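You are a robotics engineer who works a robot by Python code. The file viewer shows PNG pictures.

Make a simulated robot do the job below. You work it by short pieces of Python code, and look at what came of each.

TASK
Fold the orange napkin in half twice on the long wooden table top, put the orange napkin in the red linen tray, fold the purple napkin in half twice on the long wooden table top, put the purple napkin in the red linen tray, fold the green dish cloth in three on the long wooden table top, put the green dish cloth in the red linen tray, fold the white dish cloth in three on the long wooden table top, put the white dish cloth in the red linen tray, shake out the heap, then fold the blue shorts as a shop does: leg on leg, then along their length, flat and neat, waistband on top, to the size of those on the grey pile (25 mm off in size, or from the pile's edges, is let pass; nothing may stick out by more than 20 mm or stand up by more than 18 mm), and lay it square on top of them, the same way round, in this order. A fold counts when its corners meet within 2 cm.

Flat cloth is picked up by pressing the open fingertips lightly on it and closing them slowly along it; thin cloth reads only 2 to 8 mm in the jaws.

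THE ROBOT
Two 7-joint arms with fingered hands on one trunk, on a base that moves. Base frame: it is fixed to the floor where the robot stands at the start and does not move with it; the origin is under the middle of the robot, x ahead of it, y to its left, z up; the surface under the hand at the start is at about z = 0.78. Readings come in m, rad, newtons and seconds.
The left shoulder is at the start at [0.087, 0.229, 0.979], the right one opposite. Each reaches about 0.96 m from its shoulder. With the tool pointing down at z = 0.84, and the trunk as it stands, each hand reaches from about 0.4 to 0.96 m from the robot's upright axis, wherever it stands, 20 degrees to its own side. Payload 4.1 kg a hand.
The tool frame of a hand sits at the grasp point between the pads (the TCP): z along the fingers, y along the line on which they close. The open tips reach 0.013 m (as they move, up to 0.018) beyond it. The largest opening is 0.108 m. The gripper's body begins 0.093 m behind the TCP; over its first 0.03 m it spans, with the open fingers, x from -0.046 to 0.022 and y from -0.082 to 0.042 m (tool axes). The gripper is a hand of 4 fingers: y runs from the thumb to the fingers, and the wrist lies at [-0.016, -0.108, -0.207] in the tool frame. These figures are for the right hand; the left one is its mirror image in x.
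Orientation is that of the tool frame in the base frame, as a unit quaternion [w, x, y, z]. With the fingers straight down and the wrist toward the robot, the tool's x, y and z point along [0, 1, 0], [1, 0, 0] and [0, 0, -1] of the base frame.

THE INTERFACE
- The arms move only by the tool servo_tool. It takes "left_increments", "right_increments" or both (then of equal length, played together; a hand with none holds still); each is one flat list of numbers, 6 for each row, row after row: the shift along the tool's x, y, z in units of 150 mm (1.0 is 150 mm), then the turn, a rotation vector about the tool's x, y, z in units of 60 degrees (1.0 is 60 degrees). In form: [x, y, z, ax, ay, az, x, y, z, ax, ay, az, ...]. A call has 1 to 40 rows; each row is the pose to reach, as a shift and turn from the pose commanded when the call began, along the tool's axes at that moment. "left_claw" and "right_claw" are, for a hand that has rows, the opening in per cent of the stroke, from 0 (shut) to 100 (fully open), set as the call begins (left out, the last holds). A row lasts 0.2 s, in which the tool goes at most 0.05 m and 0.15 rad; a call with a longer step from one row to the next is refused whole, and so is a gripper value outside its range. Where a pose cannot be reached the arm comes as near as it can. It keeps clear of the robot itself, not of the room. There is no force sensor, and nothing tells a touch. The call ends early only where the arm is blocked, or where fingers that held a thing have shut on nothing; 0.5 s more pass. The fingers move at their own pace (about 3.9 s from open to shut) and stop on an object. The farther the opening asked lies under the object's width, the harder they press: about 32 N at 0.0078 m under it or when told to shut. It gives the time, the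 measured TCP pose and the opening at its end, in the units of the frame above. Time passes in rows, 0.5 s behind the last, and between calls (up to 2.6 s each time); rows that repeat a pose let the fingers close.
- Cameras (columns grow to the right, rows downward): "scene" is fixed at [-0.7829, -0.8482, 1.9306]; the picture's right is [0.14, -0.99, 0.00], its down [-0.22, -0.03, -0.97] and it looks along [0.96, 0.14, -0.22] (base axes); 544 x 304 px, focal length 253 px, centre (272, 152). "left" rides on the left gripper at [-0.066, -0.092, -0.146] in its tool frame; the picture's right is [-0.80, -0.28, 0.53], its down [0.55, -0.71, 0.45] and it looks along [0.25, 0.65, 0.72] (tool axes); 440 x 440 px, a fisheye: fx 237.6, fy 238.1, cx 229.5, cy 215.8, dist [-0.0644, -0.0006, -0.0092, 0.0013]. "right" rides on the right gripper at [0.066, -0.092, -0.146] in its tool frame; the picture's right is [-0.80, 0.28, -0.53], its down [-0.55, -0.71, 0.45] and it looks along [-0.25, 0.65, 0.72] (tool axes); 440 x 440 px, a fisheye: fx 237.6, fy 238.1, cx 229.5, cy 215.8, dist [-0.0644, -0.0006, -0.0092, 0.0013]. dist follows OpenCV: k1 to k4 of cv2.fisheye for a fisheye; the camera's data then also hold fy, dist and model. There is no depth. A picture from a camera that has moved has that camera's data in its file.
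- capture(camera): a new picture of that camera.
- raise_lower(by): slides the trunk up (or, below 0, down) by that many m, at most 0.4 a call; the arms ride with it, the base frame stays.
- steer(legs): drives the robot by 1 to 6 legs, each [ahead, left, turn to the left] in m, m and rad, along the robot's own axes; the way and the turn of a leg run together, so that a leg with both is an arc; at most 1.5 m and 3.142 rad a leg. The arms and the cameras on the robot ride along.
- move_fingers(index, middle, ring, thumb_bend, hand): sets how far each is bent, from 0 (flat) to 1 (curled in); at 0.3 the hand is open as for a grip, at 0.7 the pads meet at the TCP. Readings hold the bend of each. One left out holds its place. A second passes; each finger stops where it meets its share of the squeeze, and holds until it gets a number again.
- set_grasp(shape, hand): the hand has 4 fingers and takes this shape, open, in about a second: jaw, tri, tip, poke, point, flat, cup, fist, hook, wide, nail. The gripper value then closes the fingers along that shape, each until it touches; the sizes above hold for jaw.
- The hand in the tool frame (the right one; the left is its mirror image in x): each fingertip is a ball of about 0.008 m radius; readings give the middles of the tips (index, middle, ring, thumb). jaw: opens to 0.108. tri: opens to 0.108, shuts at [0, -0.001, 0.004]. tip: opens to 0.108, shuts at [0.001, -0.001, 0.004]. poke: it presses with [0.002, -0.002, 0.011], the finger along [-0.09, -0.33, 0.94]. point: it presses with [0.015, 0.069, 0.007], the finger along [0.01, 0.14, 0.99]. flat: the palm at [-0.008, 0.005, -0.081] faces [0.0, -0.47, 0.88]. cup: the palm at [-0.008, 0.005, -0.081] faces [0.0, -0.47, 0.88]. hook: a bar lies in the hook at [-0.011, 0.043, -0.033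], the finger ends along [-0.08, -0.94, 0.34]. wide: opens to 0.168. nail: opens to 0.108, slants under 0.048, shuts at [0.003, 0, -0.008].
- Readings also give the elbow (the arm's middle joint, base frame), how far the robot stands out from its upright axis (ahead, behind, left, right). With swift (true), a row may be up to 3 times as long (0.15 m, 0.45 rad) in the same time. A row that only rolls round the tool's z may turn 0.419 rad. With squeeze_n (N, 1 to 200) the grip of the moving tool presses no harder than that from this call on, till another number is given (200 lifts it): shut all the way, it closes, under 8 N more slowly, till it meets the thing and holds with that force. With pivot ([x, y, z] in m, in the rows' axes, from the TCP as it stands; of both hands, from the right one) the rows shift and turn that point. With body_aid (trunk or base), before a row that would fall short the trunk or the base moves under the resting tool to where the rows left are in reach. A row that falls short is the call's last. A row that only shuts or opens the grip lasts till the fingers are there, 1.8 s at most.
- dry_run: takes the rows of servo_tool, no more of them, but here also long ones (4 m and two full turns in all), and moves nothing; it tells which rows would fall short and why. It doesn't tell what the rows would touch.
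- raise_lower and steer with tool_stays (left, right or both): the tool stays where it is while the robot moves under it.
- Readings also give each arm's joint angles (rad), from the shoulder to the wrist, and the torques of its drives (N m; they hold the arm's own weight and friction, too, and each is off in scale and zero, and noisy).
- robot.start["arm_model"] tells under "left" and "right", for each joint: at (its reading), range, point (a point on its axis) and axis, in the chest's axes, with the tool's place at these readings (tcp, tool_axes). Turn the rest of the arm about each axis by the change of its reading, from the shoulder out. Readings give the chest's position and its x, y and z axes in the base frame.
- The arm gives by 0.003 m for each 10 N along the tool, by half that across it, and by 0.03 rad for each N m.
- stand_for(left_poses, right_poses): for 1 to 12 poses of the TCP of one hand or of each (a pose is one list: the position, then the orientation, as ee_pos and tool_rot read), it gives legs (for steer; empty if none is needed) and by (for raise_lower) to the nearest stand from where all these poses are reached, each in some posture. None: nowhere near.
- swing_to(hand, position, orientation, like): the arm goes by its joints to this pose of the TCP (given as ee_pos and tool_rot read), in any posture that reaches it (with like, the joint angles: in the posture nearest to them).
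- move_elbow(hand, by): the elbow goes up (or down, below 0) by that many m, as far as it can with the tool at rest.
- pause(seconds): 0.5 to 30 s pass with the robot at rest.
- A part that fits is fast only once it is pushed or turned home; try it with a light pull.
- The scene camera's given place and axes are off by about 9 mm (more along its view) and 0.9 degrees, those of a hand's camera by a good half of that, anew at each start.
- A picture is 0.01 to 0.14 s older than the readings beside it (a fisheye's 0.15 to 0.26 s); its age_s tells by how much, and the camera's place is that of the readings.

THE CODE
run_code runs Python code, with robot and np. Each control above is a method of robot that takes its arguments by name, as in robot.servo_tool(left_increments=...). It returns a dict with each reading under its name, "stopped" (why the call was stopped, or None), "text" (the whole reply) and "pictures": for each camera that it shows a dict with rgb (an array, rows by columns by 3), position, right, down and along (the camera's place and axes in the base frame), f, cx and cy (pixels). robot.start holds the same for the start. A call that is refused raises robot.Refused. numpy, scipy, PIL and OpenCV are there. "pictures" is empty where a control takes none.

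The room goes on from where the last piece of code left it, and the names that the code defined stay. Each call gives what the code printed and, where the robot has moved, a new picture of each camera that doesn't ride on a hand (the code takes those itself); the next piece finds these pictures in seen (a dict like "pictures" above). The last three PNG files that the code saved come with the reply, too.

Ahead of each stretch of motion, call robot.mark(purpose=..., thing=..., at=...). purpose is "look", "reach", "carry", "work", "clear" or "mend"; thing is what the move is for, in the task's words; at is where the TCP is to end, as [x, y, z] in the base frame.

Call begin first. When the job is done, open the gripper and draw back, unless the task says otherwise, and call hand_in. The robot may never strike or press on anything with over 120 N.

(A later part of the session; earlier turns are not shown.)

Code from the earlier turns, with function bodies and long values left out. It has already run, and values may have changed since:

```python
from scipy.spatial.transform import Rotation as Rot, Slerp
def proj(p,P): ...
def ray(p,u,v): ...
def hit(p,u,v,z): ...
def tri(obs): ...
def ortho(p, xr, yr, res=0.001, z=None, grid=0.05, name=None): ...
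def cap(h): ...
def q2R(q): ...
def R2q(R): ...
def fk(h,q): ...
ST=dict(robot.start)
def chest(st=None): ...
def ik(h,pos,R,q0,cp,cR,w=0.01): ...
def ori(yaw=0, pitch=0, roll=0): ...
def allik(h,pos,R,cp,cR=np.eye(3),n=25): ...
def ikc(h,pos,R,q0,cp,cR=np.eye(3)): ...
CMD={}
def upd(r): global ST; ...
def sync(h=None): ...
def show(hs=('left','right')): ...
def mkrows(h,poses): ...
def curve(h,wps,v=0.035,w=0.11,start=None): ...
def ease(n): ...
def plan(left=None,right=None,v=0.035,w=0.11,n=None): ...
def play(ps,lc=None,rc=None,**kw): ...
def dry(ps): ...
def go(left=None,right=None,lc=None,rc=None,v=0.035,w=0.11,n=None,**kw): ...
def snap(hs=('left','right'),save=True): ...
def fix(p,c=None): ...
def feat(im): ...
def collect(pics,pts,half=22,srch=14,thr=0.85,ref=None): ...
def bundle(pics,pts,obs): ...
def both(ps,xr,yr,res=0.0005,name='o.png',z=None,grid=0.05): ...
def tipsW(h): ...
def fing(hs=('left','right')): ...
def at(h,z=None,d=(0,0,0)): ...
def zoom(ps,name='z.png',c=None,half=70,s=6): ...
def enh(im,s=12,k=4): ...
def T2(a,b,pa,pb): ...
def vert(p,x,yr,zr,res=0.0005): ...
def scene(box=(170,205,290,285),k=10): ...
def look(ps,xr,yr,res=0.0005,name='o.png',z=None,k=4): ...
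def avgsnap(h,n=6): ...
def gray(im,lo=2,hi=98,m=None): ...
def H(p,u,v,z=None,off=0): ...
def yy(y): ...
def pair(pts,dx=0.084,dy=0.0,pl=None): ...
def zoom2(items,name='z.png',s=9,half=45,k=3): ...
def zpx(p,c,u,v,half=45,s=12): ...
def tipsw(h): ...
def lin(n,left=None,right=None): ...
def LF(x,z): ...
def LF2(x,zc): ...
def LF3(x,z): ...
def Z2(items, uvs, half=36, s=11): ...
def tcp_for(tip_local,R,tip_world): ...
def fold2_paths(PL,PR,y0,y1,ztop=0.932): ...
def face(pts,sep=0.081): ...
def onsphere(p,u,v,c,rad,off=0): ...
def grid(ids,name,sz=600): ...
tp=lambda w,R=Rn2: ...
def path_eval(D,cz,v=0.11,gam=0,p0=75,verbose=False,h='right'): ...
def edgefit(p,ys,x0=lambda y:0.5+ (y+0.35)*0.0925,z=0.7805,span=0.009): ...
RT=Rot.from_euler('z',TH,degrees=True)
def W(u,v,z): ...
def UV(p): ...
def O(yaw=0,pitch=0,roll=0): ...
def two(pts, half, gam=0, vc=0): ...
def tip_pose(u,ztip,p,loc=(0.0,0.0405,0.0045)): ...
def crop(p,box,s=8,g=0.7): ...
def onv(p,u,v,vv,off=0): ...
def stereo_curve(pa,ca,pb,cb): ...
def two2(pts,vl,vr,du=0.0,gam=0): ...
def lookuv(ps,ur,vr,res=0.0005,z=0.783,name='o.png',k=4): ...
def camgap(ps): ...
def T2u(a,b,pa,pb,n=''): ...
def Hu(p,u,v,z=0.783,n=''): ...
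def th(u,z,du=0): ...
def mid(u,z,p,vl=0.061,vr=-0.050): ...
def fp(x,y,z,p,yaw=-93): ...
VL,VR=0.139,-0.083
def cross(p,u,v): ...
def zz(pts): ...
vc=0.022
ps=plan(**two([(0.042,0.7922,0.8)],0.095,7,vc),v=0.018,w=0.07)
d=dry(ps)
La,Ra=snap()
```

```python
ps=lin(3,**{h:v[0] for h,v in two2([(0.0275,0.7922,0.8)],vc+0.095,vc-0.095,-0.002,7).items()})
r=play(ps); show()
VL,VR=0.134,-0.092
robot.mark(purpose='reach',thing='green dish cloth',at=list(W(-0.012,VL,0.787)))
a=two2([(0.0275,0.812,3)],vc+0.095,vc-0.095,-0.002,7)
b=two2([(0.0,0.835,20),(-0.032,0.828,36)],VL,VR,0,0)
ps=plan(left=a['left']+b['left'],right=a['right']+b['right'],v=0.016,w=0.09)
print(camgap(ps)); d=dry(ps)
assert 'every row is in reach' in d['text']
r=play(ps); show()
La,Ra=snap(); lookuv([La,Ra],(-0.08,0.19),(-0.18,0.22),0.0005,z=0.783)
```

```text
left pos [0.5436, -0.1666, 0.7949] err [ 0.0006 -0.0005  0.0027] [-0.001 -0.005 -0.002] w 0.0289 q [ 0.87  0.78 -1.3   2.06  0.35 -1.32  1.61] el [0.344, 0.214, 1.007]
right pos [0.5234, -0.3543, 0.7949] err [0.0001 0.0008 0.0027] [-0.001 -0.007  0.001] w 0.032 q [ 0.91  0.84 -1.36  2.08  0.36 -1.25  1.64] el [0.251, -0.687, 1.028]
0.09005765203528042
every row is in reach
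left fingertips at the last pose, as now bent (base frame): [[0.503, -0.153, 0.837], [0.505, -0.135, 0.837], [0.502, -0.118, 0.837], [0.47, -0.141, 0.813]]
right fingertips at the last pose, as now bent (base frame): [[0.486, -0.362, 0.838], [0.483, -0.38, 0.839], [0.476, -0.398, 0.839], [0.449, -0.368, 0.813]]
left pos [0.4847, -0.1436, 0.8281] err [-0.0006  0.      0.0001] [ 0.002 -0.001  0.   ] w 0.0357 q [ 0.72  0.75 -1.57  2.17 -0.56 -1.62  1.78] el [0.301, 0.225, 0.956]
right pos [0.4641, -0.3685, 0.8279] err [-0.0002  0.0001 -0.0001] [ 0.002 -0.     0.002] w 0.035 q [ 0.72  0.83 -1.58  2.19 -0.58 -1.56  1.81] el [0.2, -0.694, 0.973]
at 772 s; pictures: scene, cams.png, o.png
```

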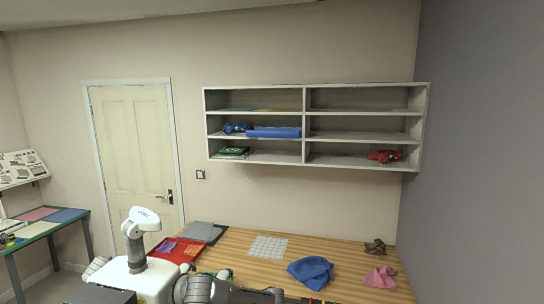

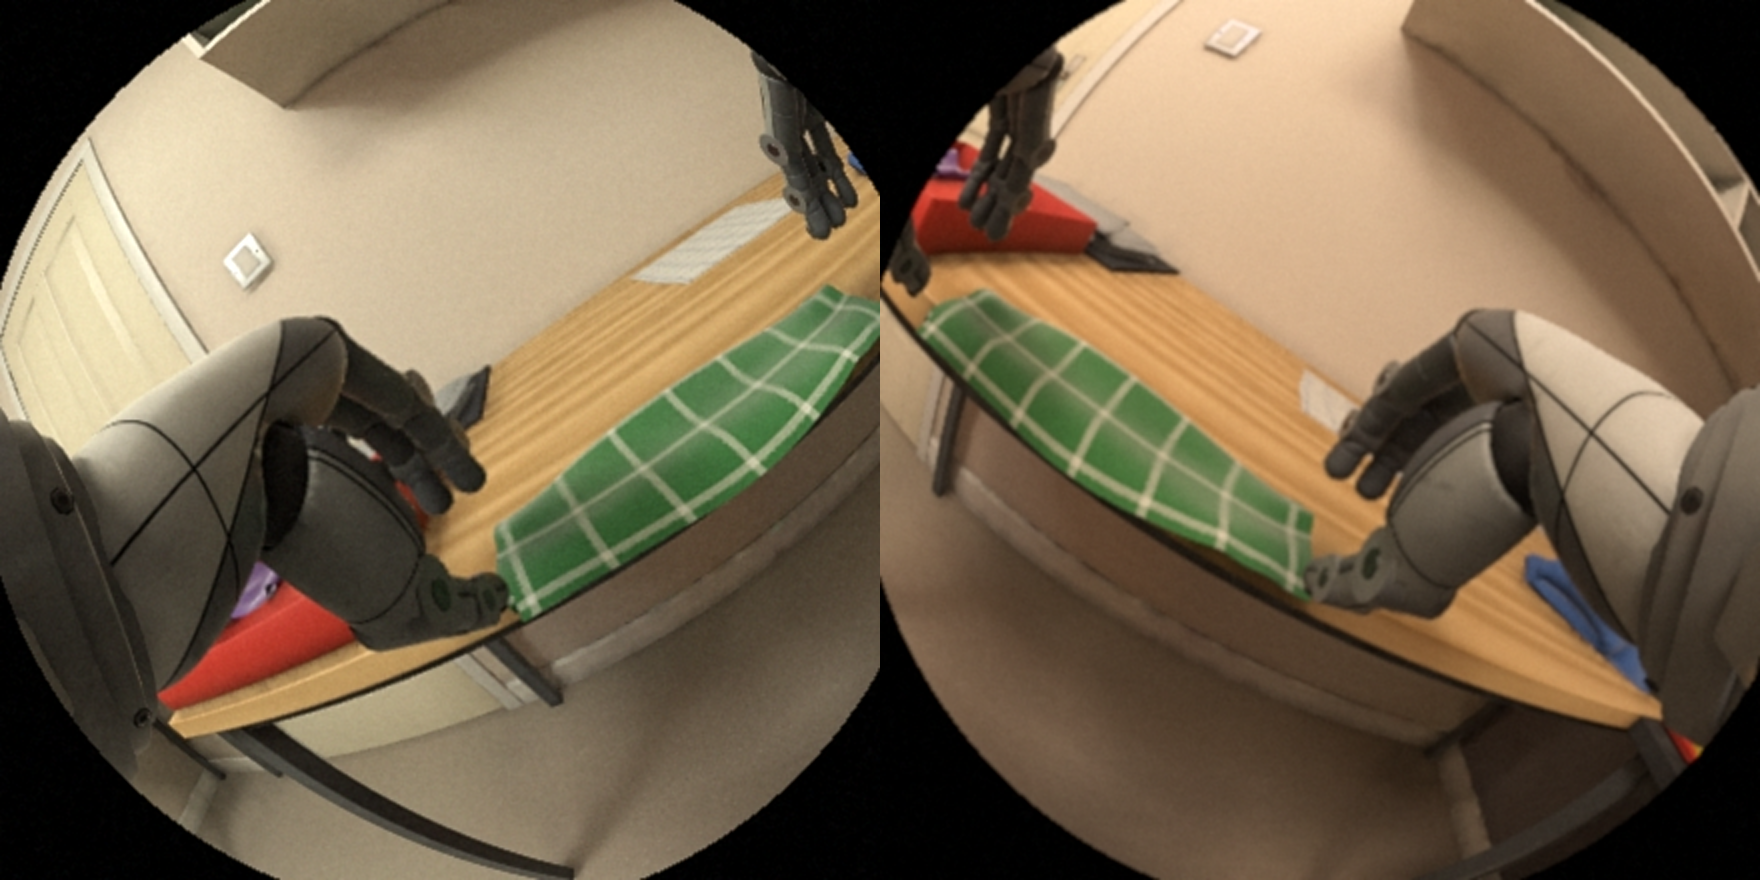

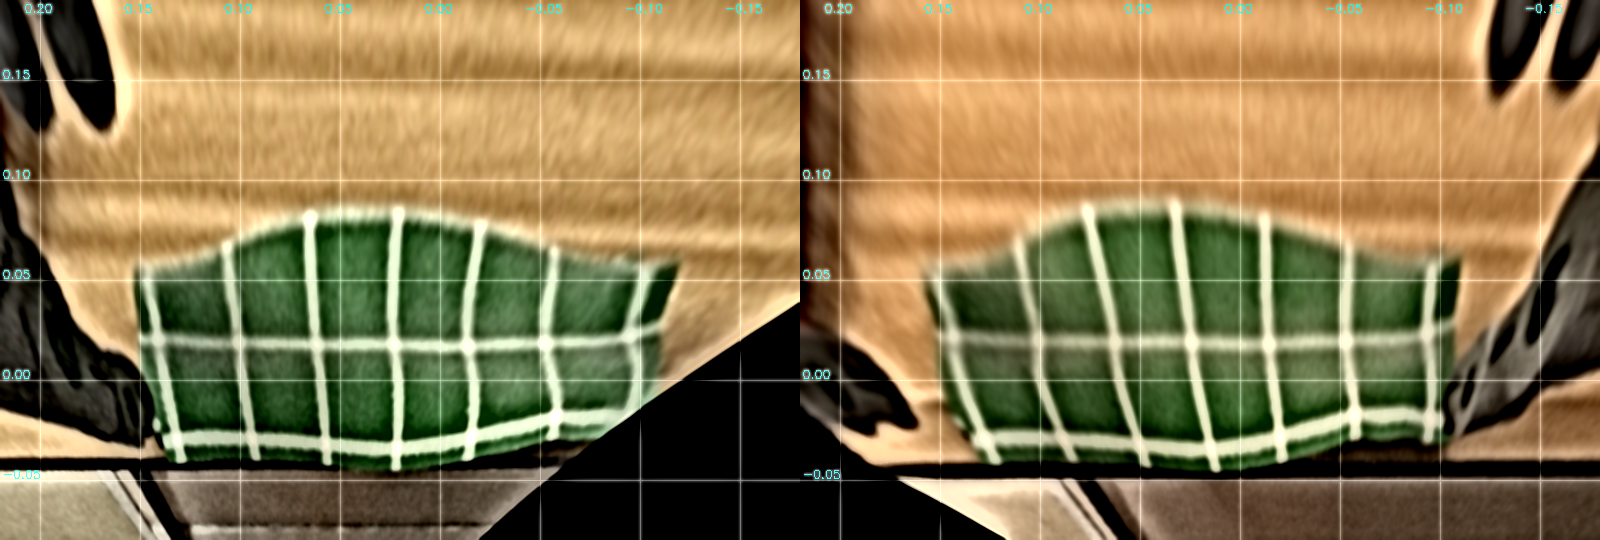

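```python
for n,a,b in [('c0',(535,613),(922,336)),('c1',(614,568),(966,380)),('c2',(693,520),(1014,427)),('c3',(766,473),(1072,473)),('c4',(817,414),(1141,514)),('c5',(858,361),(1220,551)),
  ('far c3',(668,390),(1132,377)),('far c2',(613,431),(1083,343)),('far c1',(559,477),(1031,318)),('farR',(831,286),(1312,517))]:
    T2u(La,Ra,a,b,n)
print(onv(Ra,1295,594,-0.095,880))
zoom2([(La,W(-0.01,0.13,0.78)),(Ra,W(-0.01,-0.08,0.78))],s=9,half=45)
```

```text
c0 [-0.028   0.1353  0.7738] 0.0
c1 [-0.0192  0.0963  0.7678] 0.0003
c2 [-0.0222  0.0549  0.7683] 0.0001
c3 [-0.0279  0.016   0.7707] 0.0014
c4 [-0.0273 -0.0209  0.7753] 0.0001
c5 [-0.0252 -0.0593  0.7795] 0.0003
far c3 [0.0474 0.026  0.7973] 0.0001
far c2 [0.0489 0.0642 0.7959] 0.0003
far c1 [0.0414 0.1022 0.793 ] 0.0009
farR [ 0.0294 -0.1004  0.7937] 0.0006
[-0.036  -0.095   0.7864]
at 772 s; pictures: z.png
```

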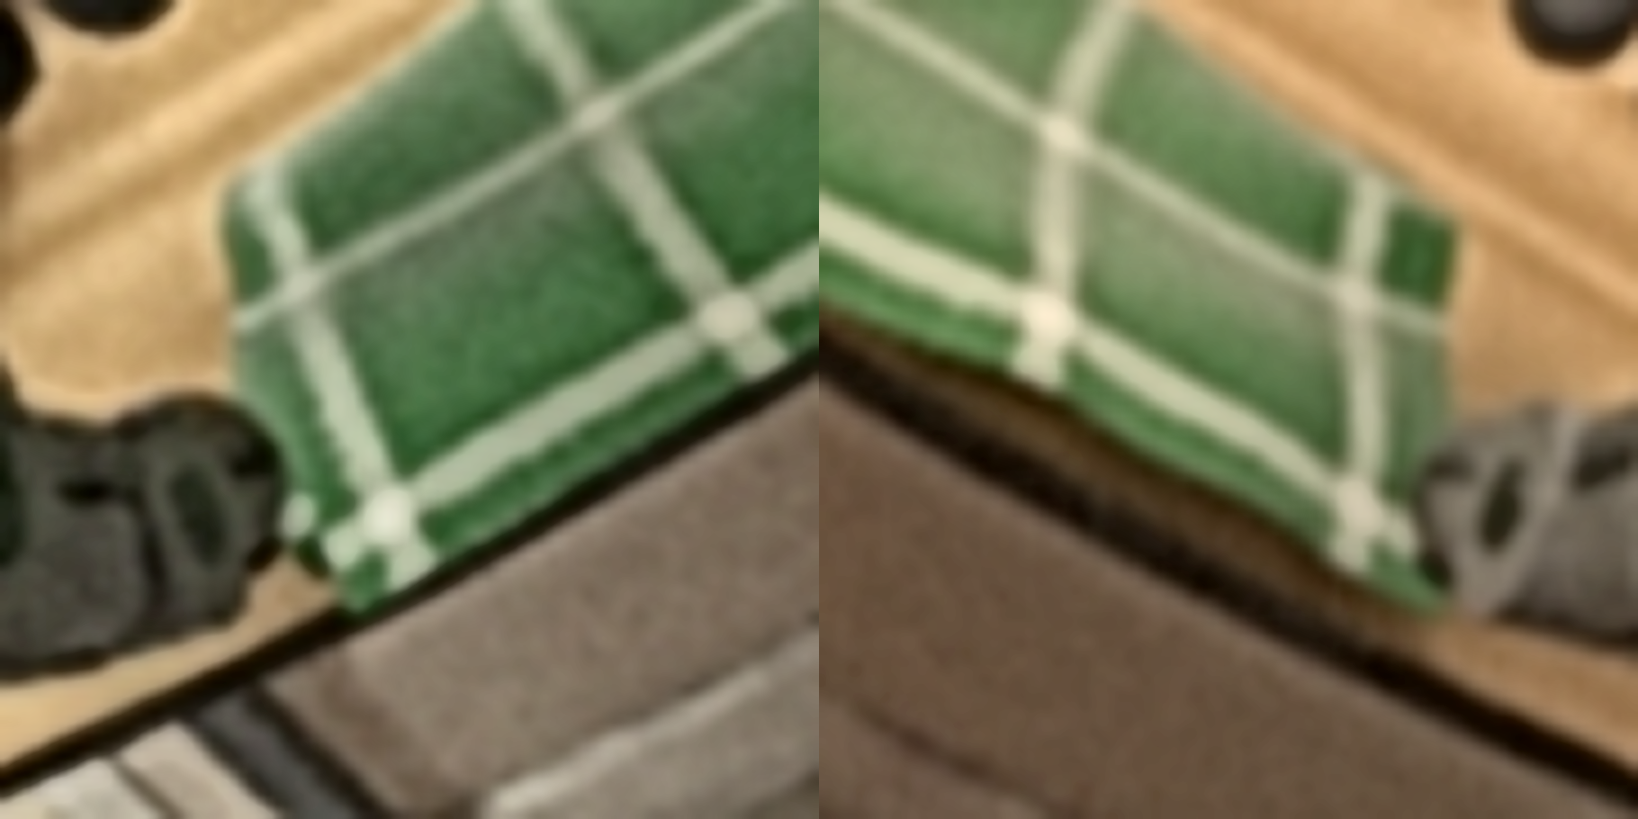

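```python
ps=plan(**two2([(-0.037,0.797,52),(-0.027,0.778,64),(-0.0108,0.780,68)],VL,VR),v=0.012,w=0.09)
print(camgap(ps),len(ps['left'])); d=dry(ps)
assert 'every row is in reach' in d['text']
r=play(ps,45,45); show()
La,Ra=snap()
```

```text
0.09399999999999985 9
every row is in reach
left fingertips at the last pose, as now bent (base frame): [[0.518, -0.155, 0.802], [0.52, -0.137, 0.802], [0.519, -0.12, 0.804], [0.499, -0.143, 0.755]]
right fingertips at the last pose, as now bent (base frame): [[0.499, -0.363, 0.802], [0.497, -0.381, 0.802], [0.492, -0.399, 0.804], [0.478, -0.372, 0.755]]
left pos [0.5058, -0.1455, 0.7801] err [-0.0006  0.0001  0.0001] [-0.002 -0.001  0.002] w 0.0483 q [ 0.64  0.61 -1.69  1.62 -1.18 -1.67  2.15] el [0.28, 0.189, 0.908]
right pos [0.485, -0.3707, 0.78] err [-0.0004 -0.0001  0.    ] [ 0.003  0.002 -0.   ] w 0.049 q [ 0.62  0.67 -1.67  1.64 -1.2  -1.63  2.19] el [0.187, -0.651, 0.916]
at 775 s; pictures: scene, cams.png
```

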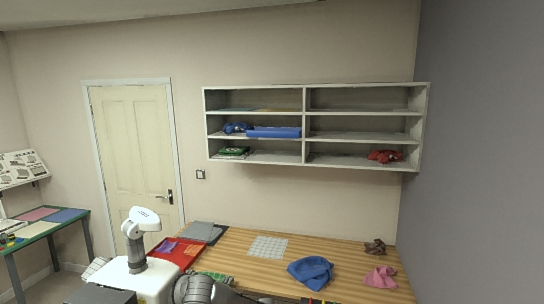

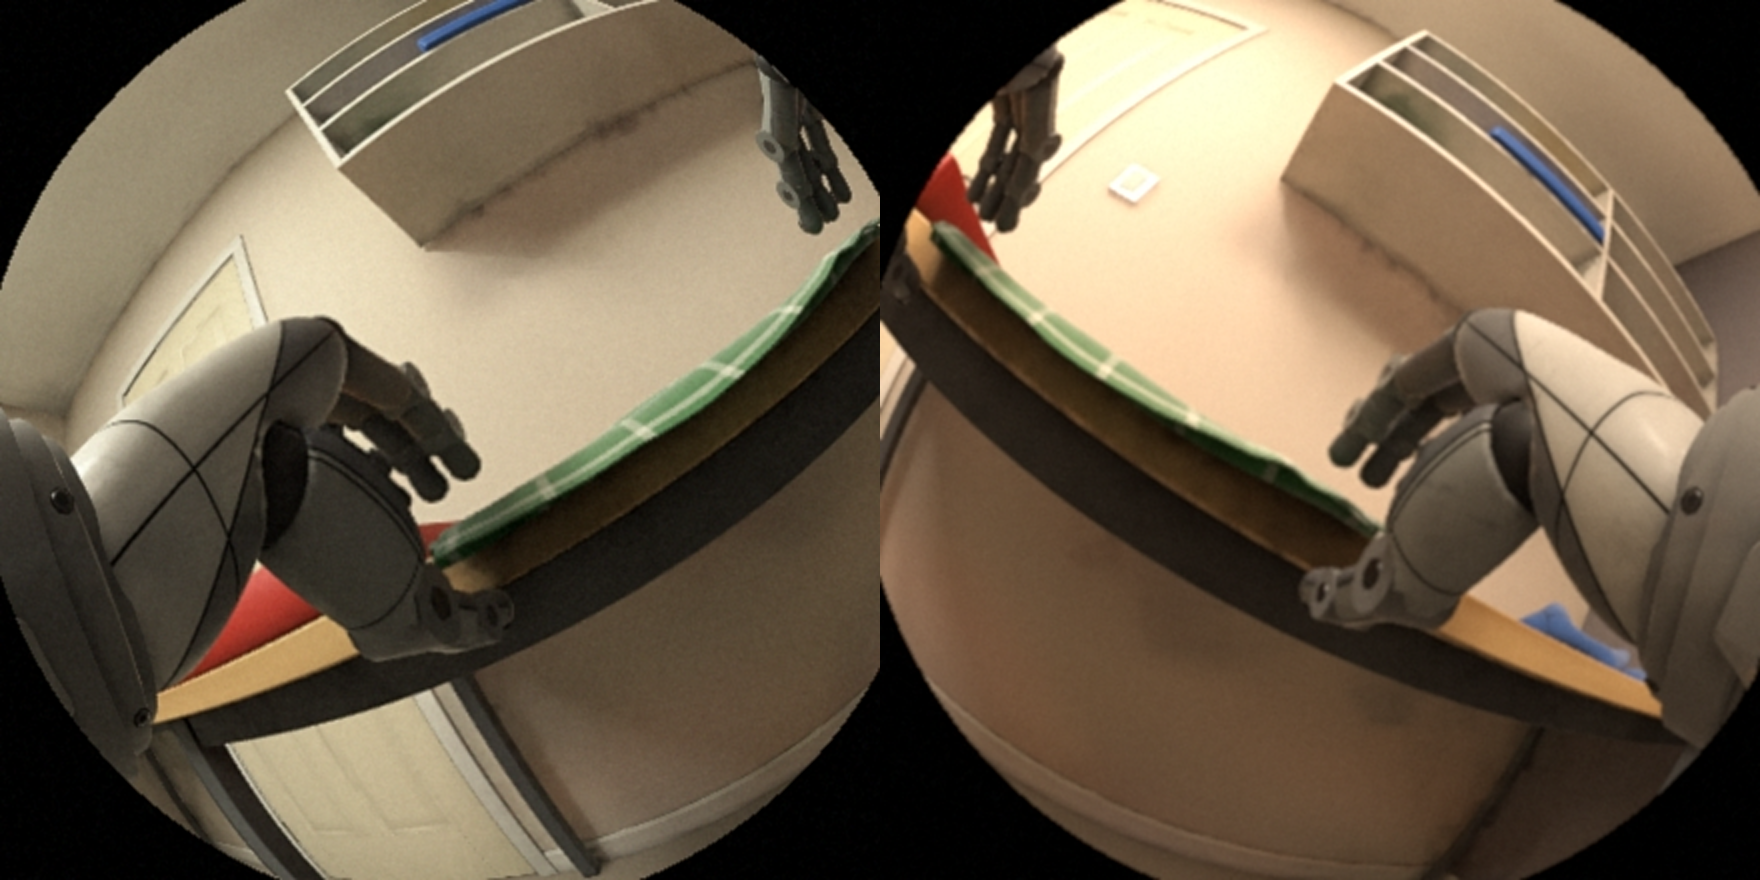

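```python
t={h:v[0] for h,v in two2([(-0.0118,0.787,68)],VL,VR).items()}
ps=lin(9,**t)
r=play(ps,0,0,squeeze_n=20); show(); fing()
La,Ra=snap()
```

```text
left pos [0.5053, -0.1452, 0.7876] err [-0.0001  0.0003  0.0006] [-0.002 -0.001  0.002] w 0.0 q [ 0.64  0.62 -1.68  1.65 -1.18 -1.66  2.13] el [0.281, 0.191, 0.91]
right pos [0.4844, -0.3708, 0.7877] err [ 0.     -0.0003  0.0007] [ 0.004 -0.     0.002] w 0.0 q [ 0.63  0.68 -1.67  1.66 -1.2  -1.62  2.17] el [0.188, -0.654, 0.919]
left w 0.0 bend [0.67, 0.68, 0.73, 0.69] tips [[-0.0103, 0.0086, 0.0054], [0.0096, 0.0091, 0.0051], [0.0266, -0.0027, -0.0017], [-0.0007, -0.0064, 0.0024]] tq [15.56, 4.58, 5.63, 5.47, -0.54, -0.56, 0.07]
right w 0.0 bend [0.65, 0.69, 0.71, 0.7] tips [[0.0129, 0.0077, 0.0061], [-0.0116, 0.0076, 0.0051], [-0.0272, 0.0011, 0.0012], [0.0027, -0.0036, 0.0029]] tq [14.72, 4.82, 5.74, 9.83, -0.42, -0.45, -0.16]
at 780 s; pictures: scene, cams.png
```

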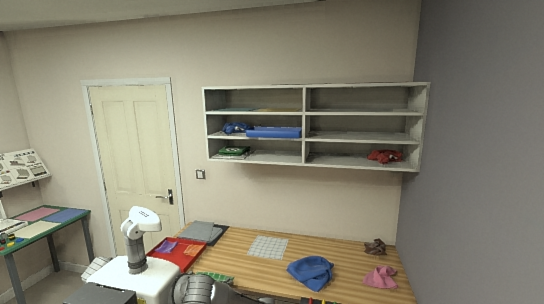

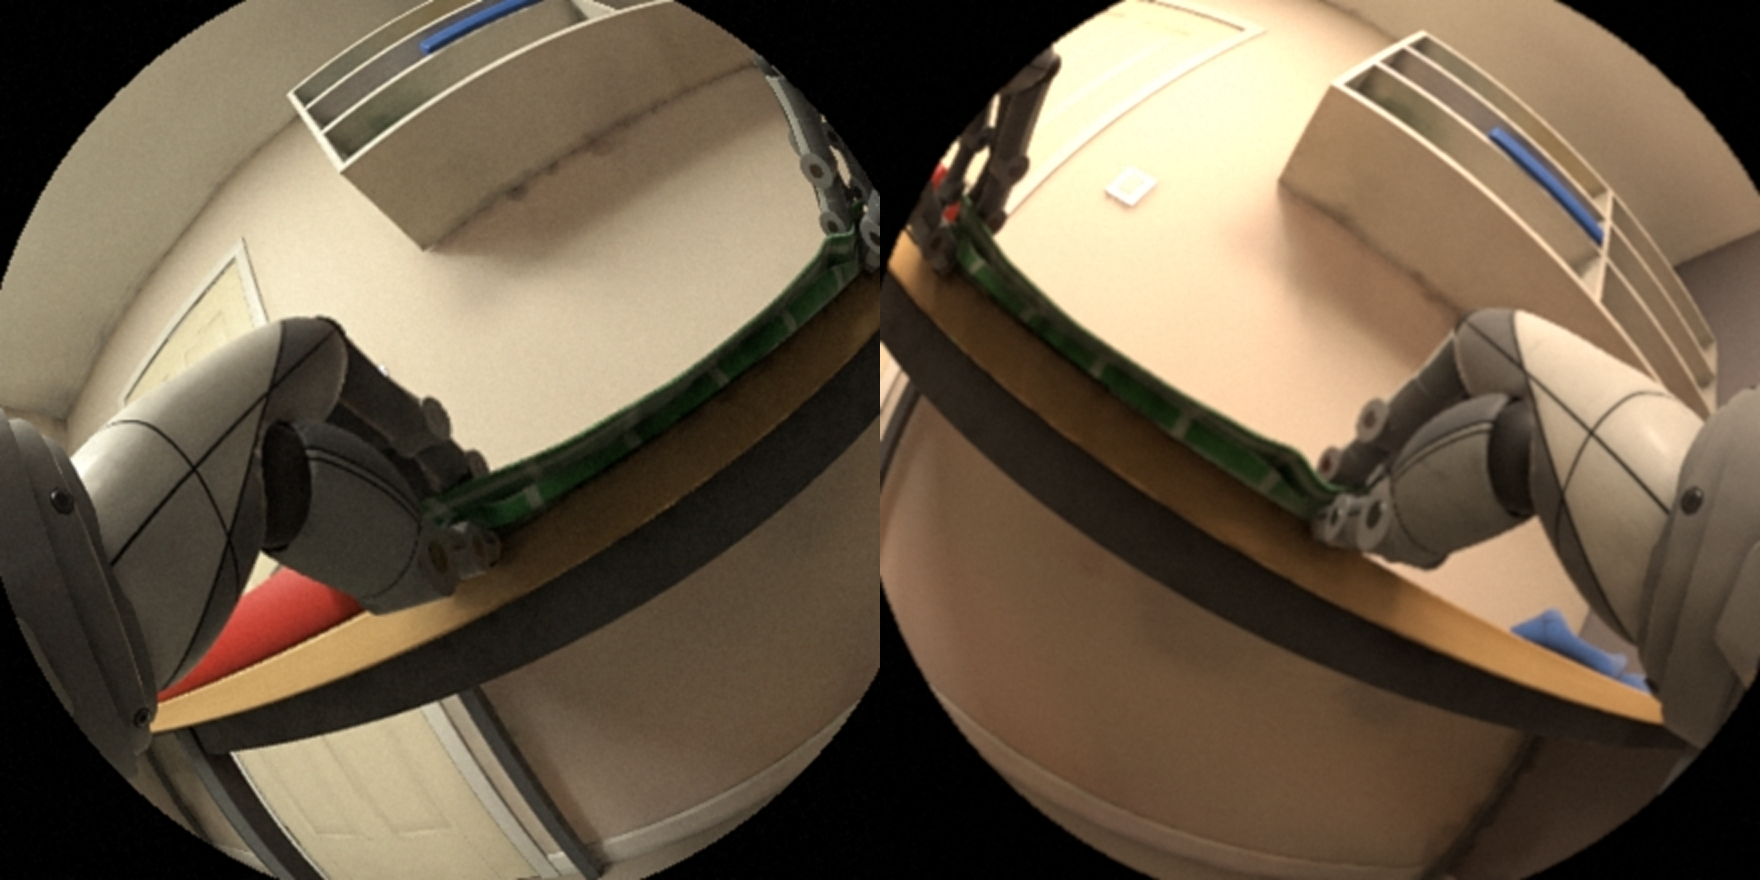

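```python
robot.mark(purpose='carry',thing='green dish cloth',at=list(W(0.135,0.506,0.804)))
ps=plan(**two2([(-0.009,0.812,62),(0.010,0.852,38),(0.038,0.900,14),(0.056,0.935,2)],VL,VR),v=0.018,w=0.10)
print(camgap(ps),len(ps['left'])); d=dry(ps)
assert 'every row is in reach' in d['text']
r=play(ps); show()
La,Ra=snap()
print({k:ST[k] for k in ST if 'base' in k or 'chest' in k})
```

```text
0.09399999999999982 14
every row is in reach
left fingertips at the last pose, as now bent (base frame): [[0.58, -0.163, 0.93], [0.582, -0.143, 0.93], [0.573, -0.125, 0.937], [0.565, -0.152, 0.933]]
right fingertips at the last pose, as now bent (base frame): [[0.56, -0.364, 0.929], [0.558, -0.388, 0.93], [0.549, -0.405, 0.934], [0.548, -0.374, 0.932]]
left pos [0.5728, -0.1519, 0.9351] err [-0.0001 -0.0001  0.0001] [-0.001 -0.002 -0.004] w 0.0 q [ 1.1   0.83 -1.16  2.15  0.65 -1.56  1.49] el [0.382, 0.207, 1.092]
right pos [0.5517, -0.3768, 0.9351] err [-0.0002  0.      0.0001] [0.002 0.004 0.004] w 0.0 q [ 1.15  0.92 -1.22  2.17  0.68 -1.47  1.5 ] el [0.283, -0.69, 1.118]
{'chest position': [-0.0573, -0.1915, 1.1671], 'chest axes': [[0.9949, -0.1005, -0.0045], [0.1005, 0.9949, 0.0001], [0.0044, -0.0006, 1.0]]}
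at 783 s; pictures: scene, cams.png
```

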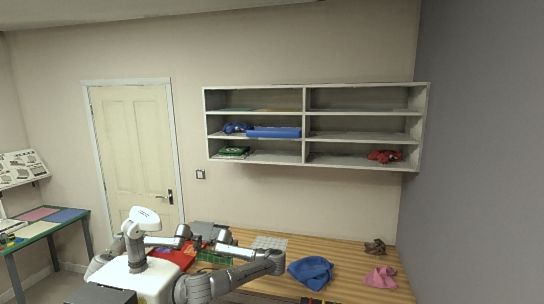

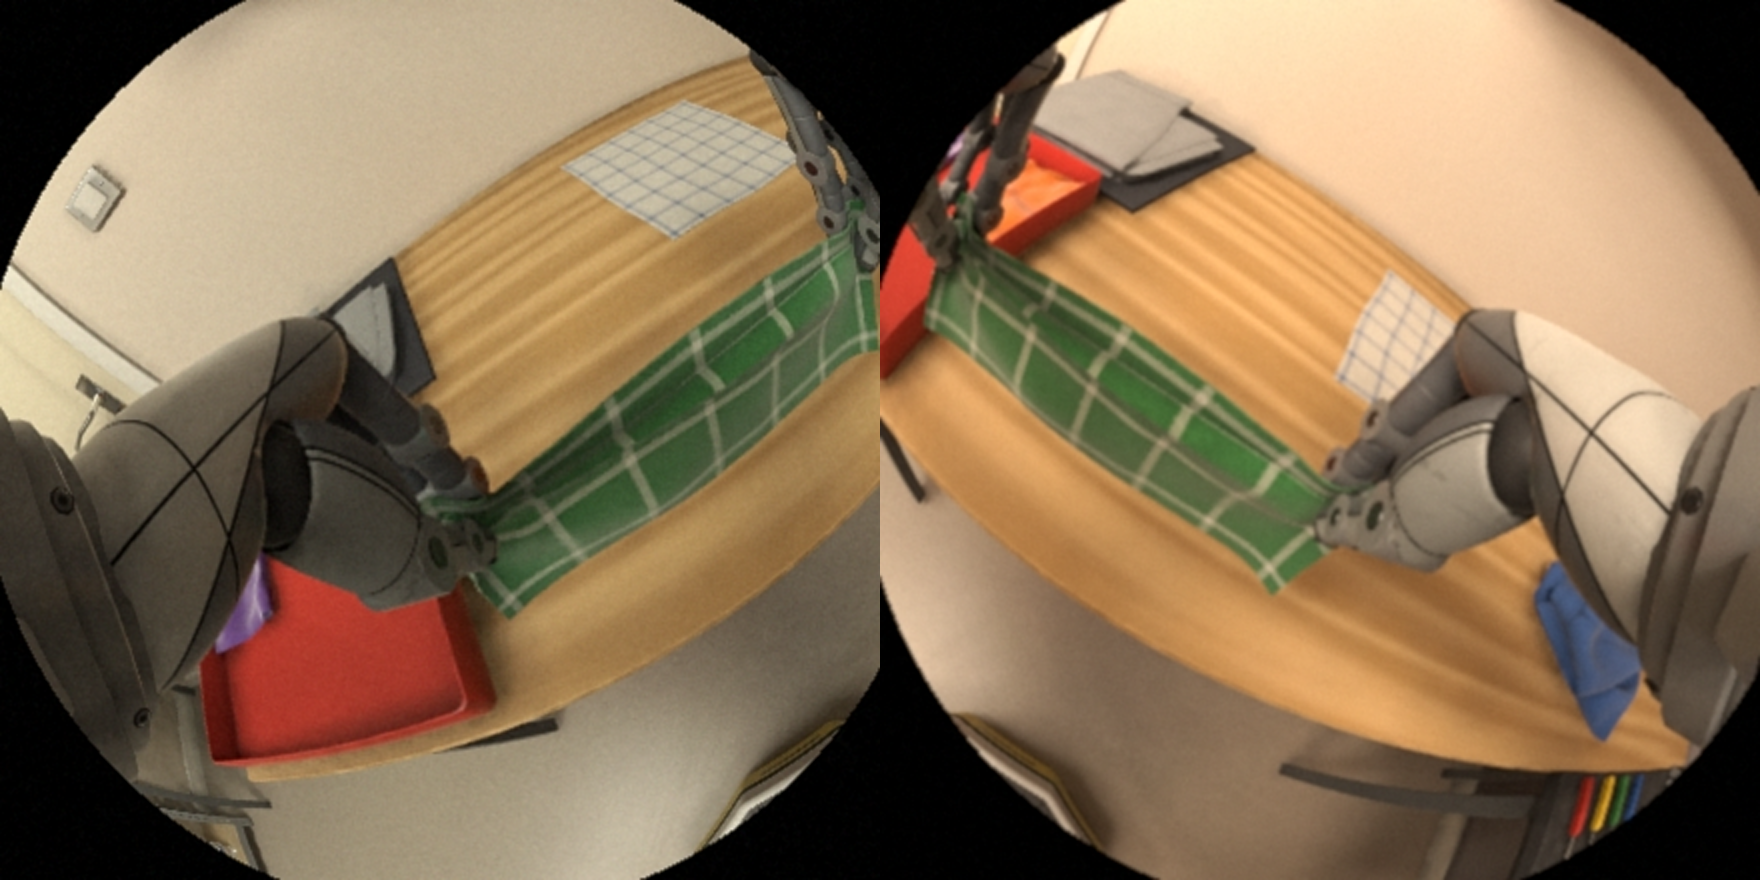

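```python
for n,a,b in [('bot c0',(512,613),(930,330)),('bot c1',(583,561),(975,360)),('bot c2',(657,514),(1017,398)),('bot c3',(722,473),(1073,440)),('bot c4',(774,427),(1137,488)),('bot c5',(821,380),(1205,527)),('bot c6',(865,351),(1277,591)),
  ('top c2',(609,398),(1054,282)),('top c3',(694,327),(1128,326)),('top c4',(766,281),(1203,378)),('fold c3',(719,388),(1089,380)),('fold c4',(790,337),(1172,437)),('fold c2',(631,447),(1028,318))]:
    T2u(La,Ra,a,b,n)
print(ST.keys())
```

```text
bot c0 [0.0458 0.1572 0.8592] 0.0
bot c1 [0.0513 0.111  0.8617] 0.0004
bot c2 [0.0465 0.0674 0.8725] 0.0
bot c3 [0.048  0.0294 0.8677] 0.0017
bot c4 [ 0.0538 -0.0113  0.8556] 0.0006
bot c5 [ 0.0552 -0.0524  0.8583] 0.0007
bot c6 [ 0.0578 -0.1123  0.8292] 0.001
top c2 [0.0616 0.0604 0.9475] 0.0004
top c3 [0.0615 0.0204 0.9522] 0.0005
top c4 [ 0.0581 -0.0148  0.9548] 0.0006
fold c3 [0.0461 0.0233 0.9328] 0.0015
fold c4 [ 0.0468 -0.0164  0.9306] 0.0002
fold c2 [0.0491 0.0631 0.9339] 0.0002
dict_keys(['stopped', 'text', 't', 'left_ee_pos', 'left_tool_rot', 'left_grip_width', 'left_shape', 'left_bend', 'left_fingertips', 'left_joint angles', 'left_joint torques', 'left_elbow', 'right_ee_pos', 'right_tool_rot', 'right_grip_width', 'right_shape', 'right_bend', 'right_fingertips', 'right_joint angles', 'right_joint torques', 'right_elbow', 'trunk travel left (down, up)', 'robot x, y, heading', 'stands out', 'chest position', 'chest axes', "left joints allow a turn about the tool's z of", "right joints allow a turn about the tool's z of", 'stopped in row 11 (left hand)', 'stopped in row 4 (right hand)'])
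at 783 s; pictures: none, as the robot has not moved
```

```python
print(ST['robot x, y, heading'])
hd=ST['robot x, y, heading'][2]
dv=0.370
dW=RT.apply([0.0,dv,0]); Rb=Rot.from_euler('z',hd); db=Rb.inv().apply(dW); print(db)
r=upd(robot.steer(legs=[[float(db[0]),float(db[1]),0.0]])); sync(); print(r['stopped'],ST['robot x, y, heading'])
for h in ('left','right'): print(h,UV(CMD[h][0]))
La,Ra=snap(); lookuv([La,Ra],(-0.02,0.34),(0.19,0.60),0.0005,z=0.787)
```

```text
[-0.0618, -0.1876, -0.098]
[-0.0018  0.37    0.    ]
None [-0.0255, 0.1762, -0.103]
left [0.0576 0.5002 0.9351]
right [0.0569 0.2742 0.9349]
at 786 s; pictures: scene, cams.png, o.png
```

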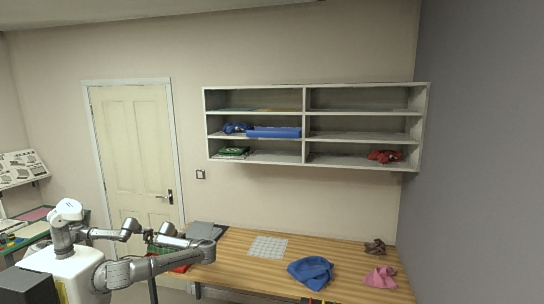

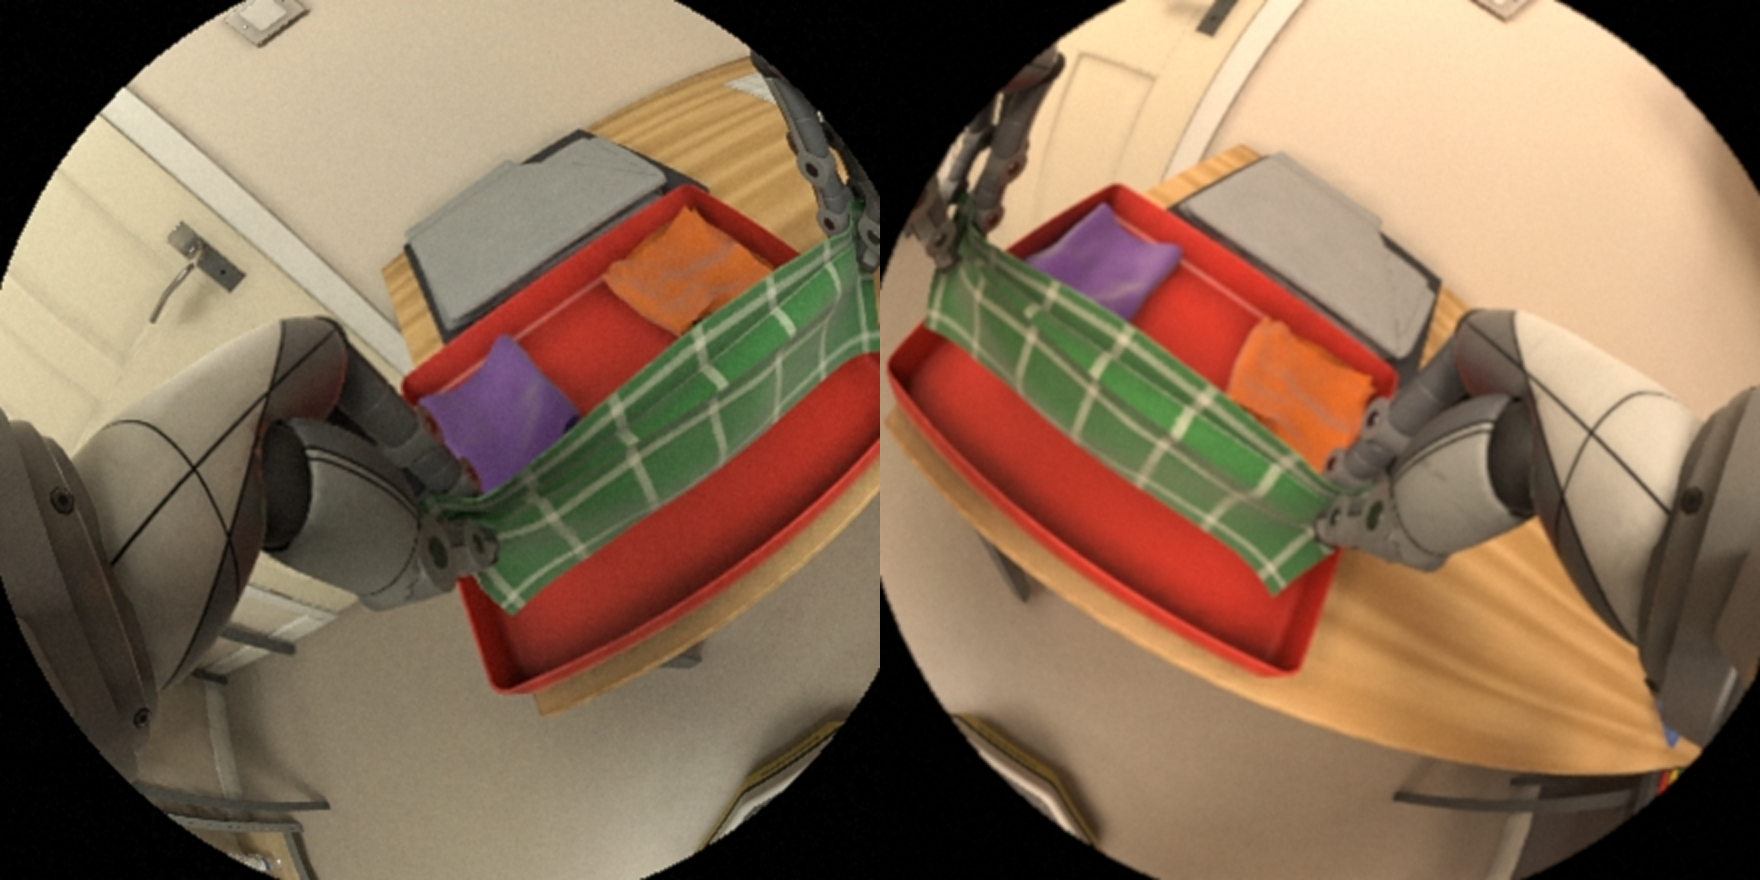

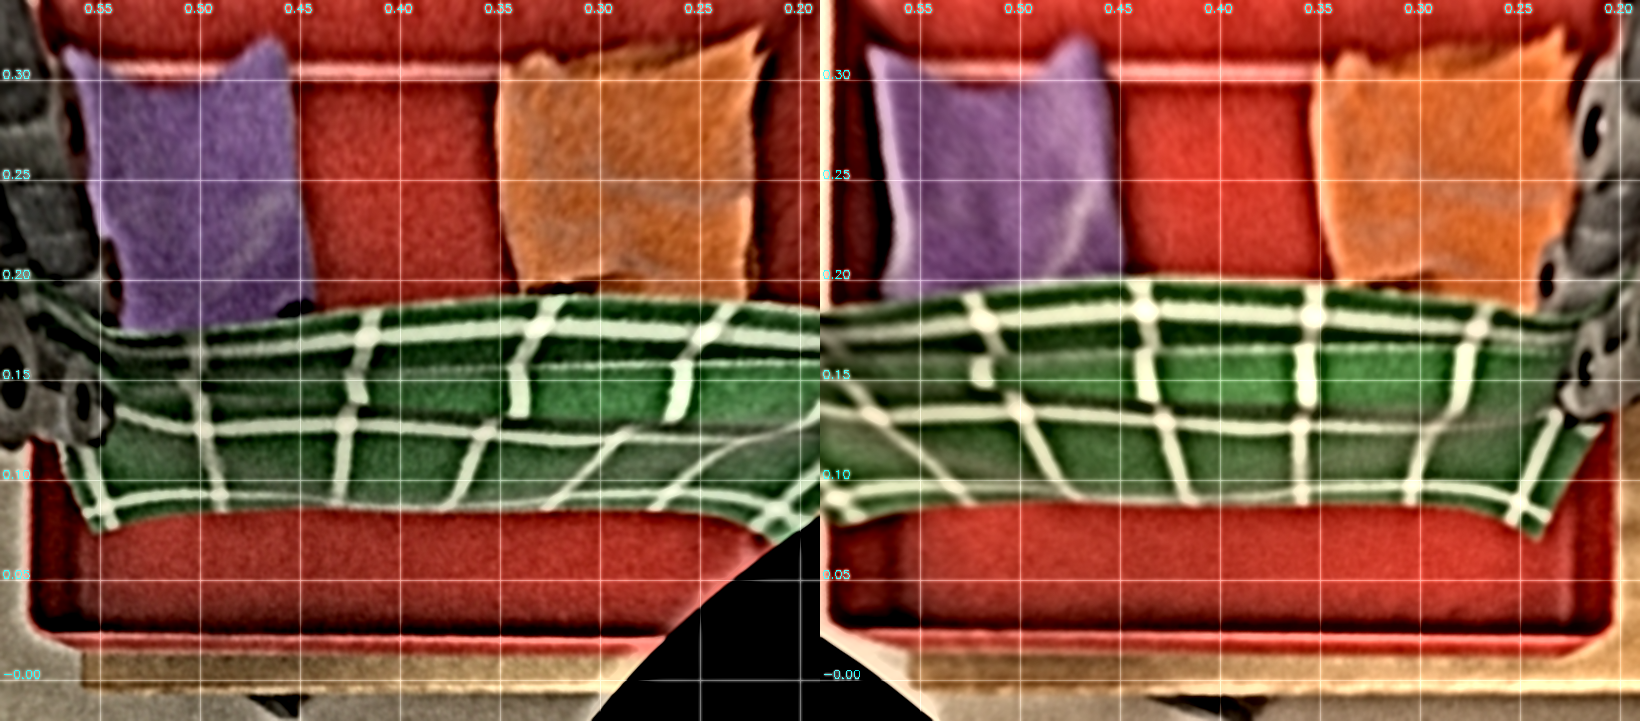

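```python
T2u(La,Ra,(405,385),(1115,186),'FL rim'); T2u(La,Ra,(690,186),(1396,375),'FR rim'); T2u(La,Ra,(503,692),(889,372),'NL rim')
lookuv([La,Ra],(-0.02,0.34),(0.19,0.60),0.0005,z=0.824)
```

```text
FL rim [0.3068 0.5615 0.8195] 0.0004
FR rim [0.3004 0.2213 0.8252] 0.0009
NL rim [0.0204 0.5698 0.8058] 0.0006
at 786 s; pictures: o.png
```

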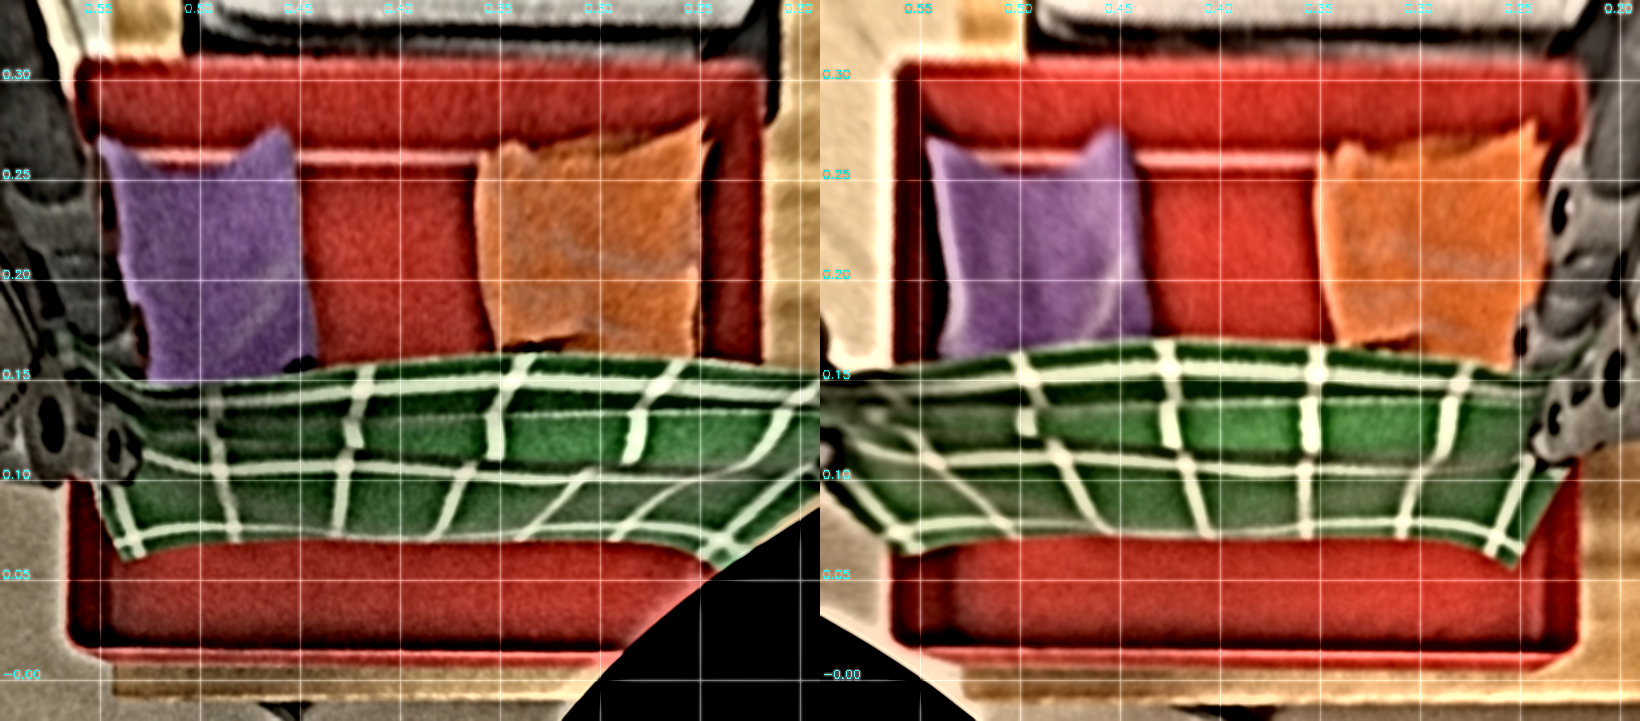

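```python
VL,VR=0.5055,0.2795
ps=plan(**two2([(0.13,0.925,5),(0.186,0.895,8),(0.188,0.872,12),(0.168,0.851,17)],VL,VR),v=0.016,w=0.10)
print(camgap(ps),len(ps['left'])); d=dry(ps)
assert 'every row is in reach' in d['text']
r=play(ps); show()
La,Ra=snap(); lookuv([La,Ra],(-0.02,0.34),(0.19,0.60),0.0005,z=0.787)
```

```text
0.09399696054161737 14
every row is in reach
left fingertips at the last pose, as now bent (base frame): [[0.728, 0.201, 0.848], [0.726, 0.216, 0.849], [0.719, 0.235, 0.852], [0.714, 0.207, 0.846]]
right fingertips at the last pose, as now bent (base frame): [[0.708, -0.008, 0.848], [0.704, -0.028, 0.849], [0.695, -0.045, 0.85], [0.695, -0.015, 0.847]]
left pos [0.7195, 0.2075, 0.8511] err [ 0.0005 -0.0002  0.0001] [-0.001 -0.004  0.   ] w 0.0 q [ 0.98  0.71 -1.26  1.76  0.19 -1.22  1.49] el [0.408, 0.546, 1.027]
right pos [0.6982, -0.017, 0.8512] err [0.0002 0.0003 0.0002] [-0.001  0.003 -0.001] w 0.0 q [ 1.01  0.75 -1.31  1.76  0.21 -1.17  1.52] el [0.324, -0.286, 1.042]
at 790 s; pictures: scene, cams.png, o.png
```

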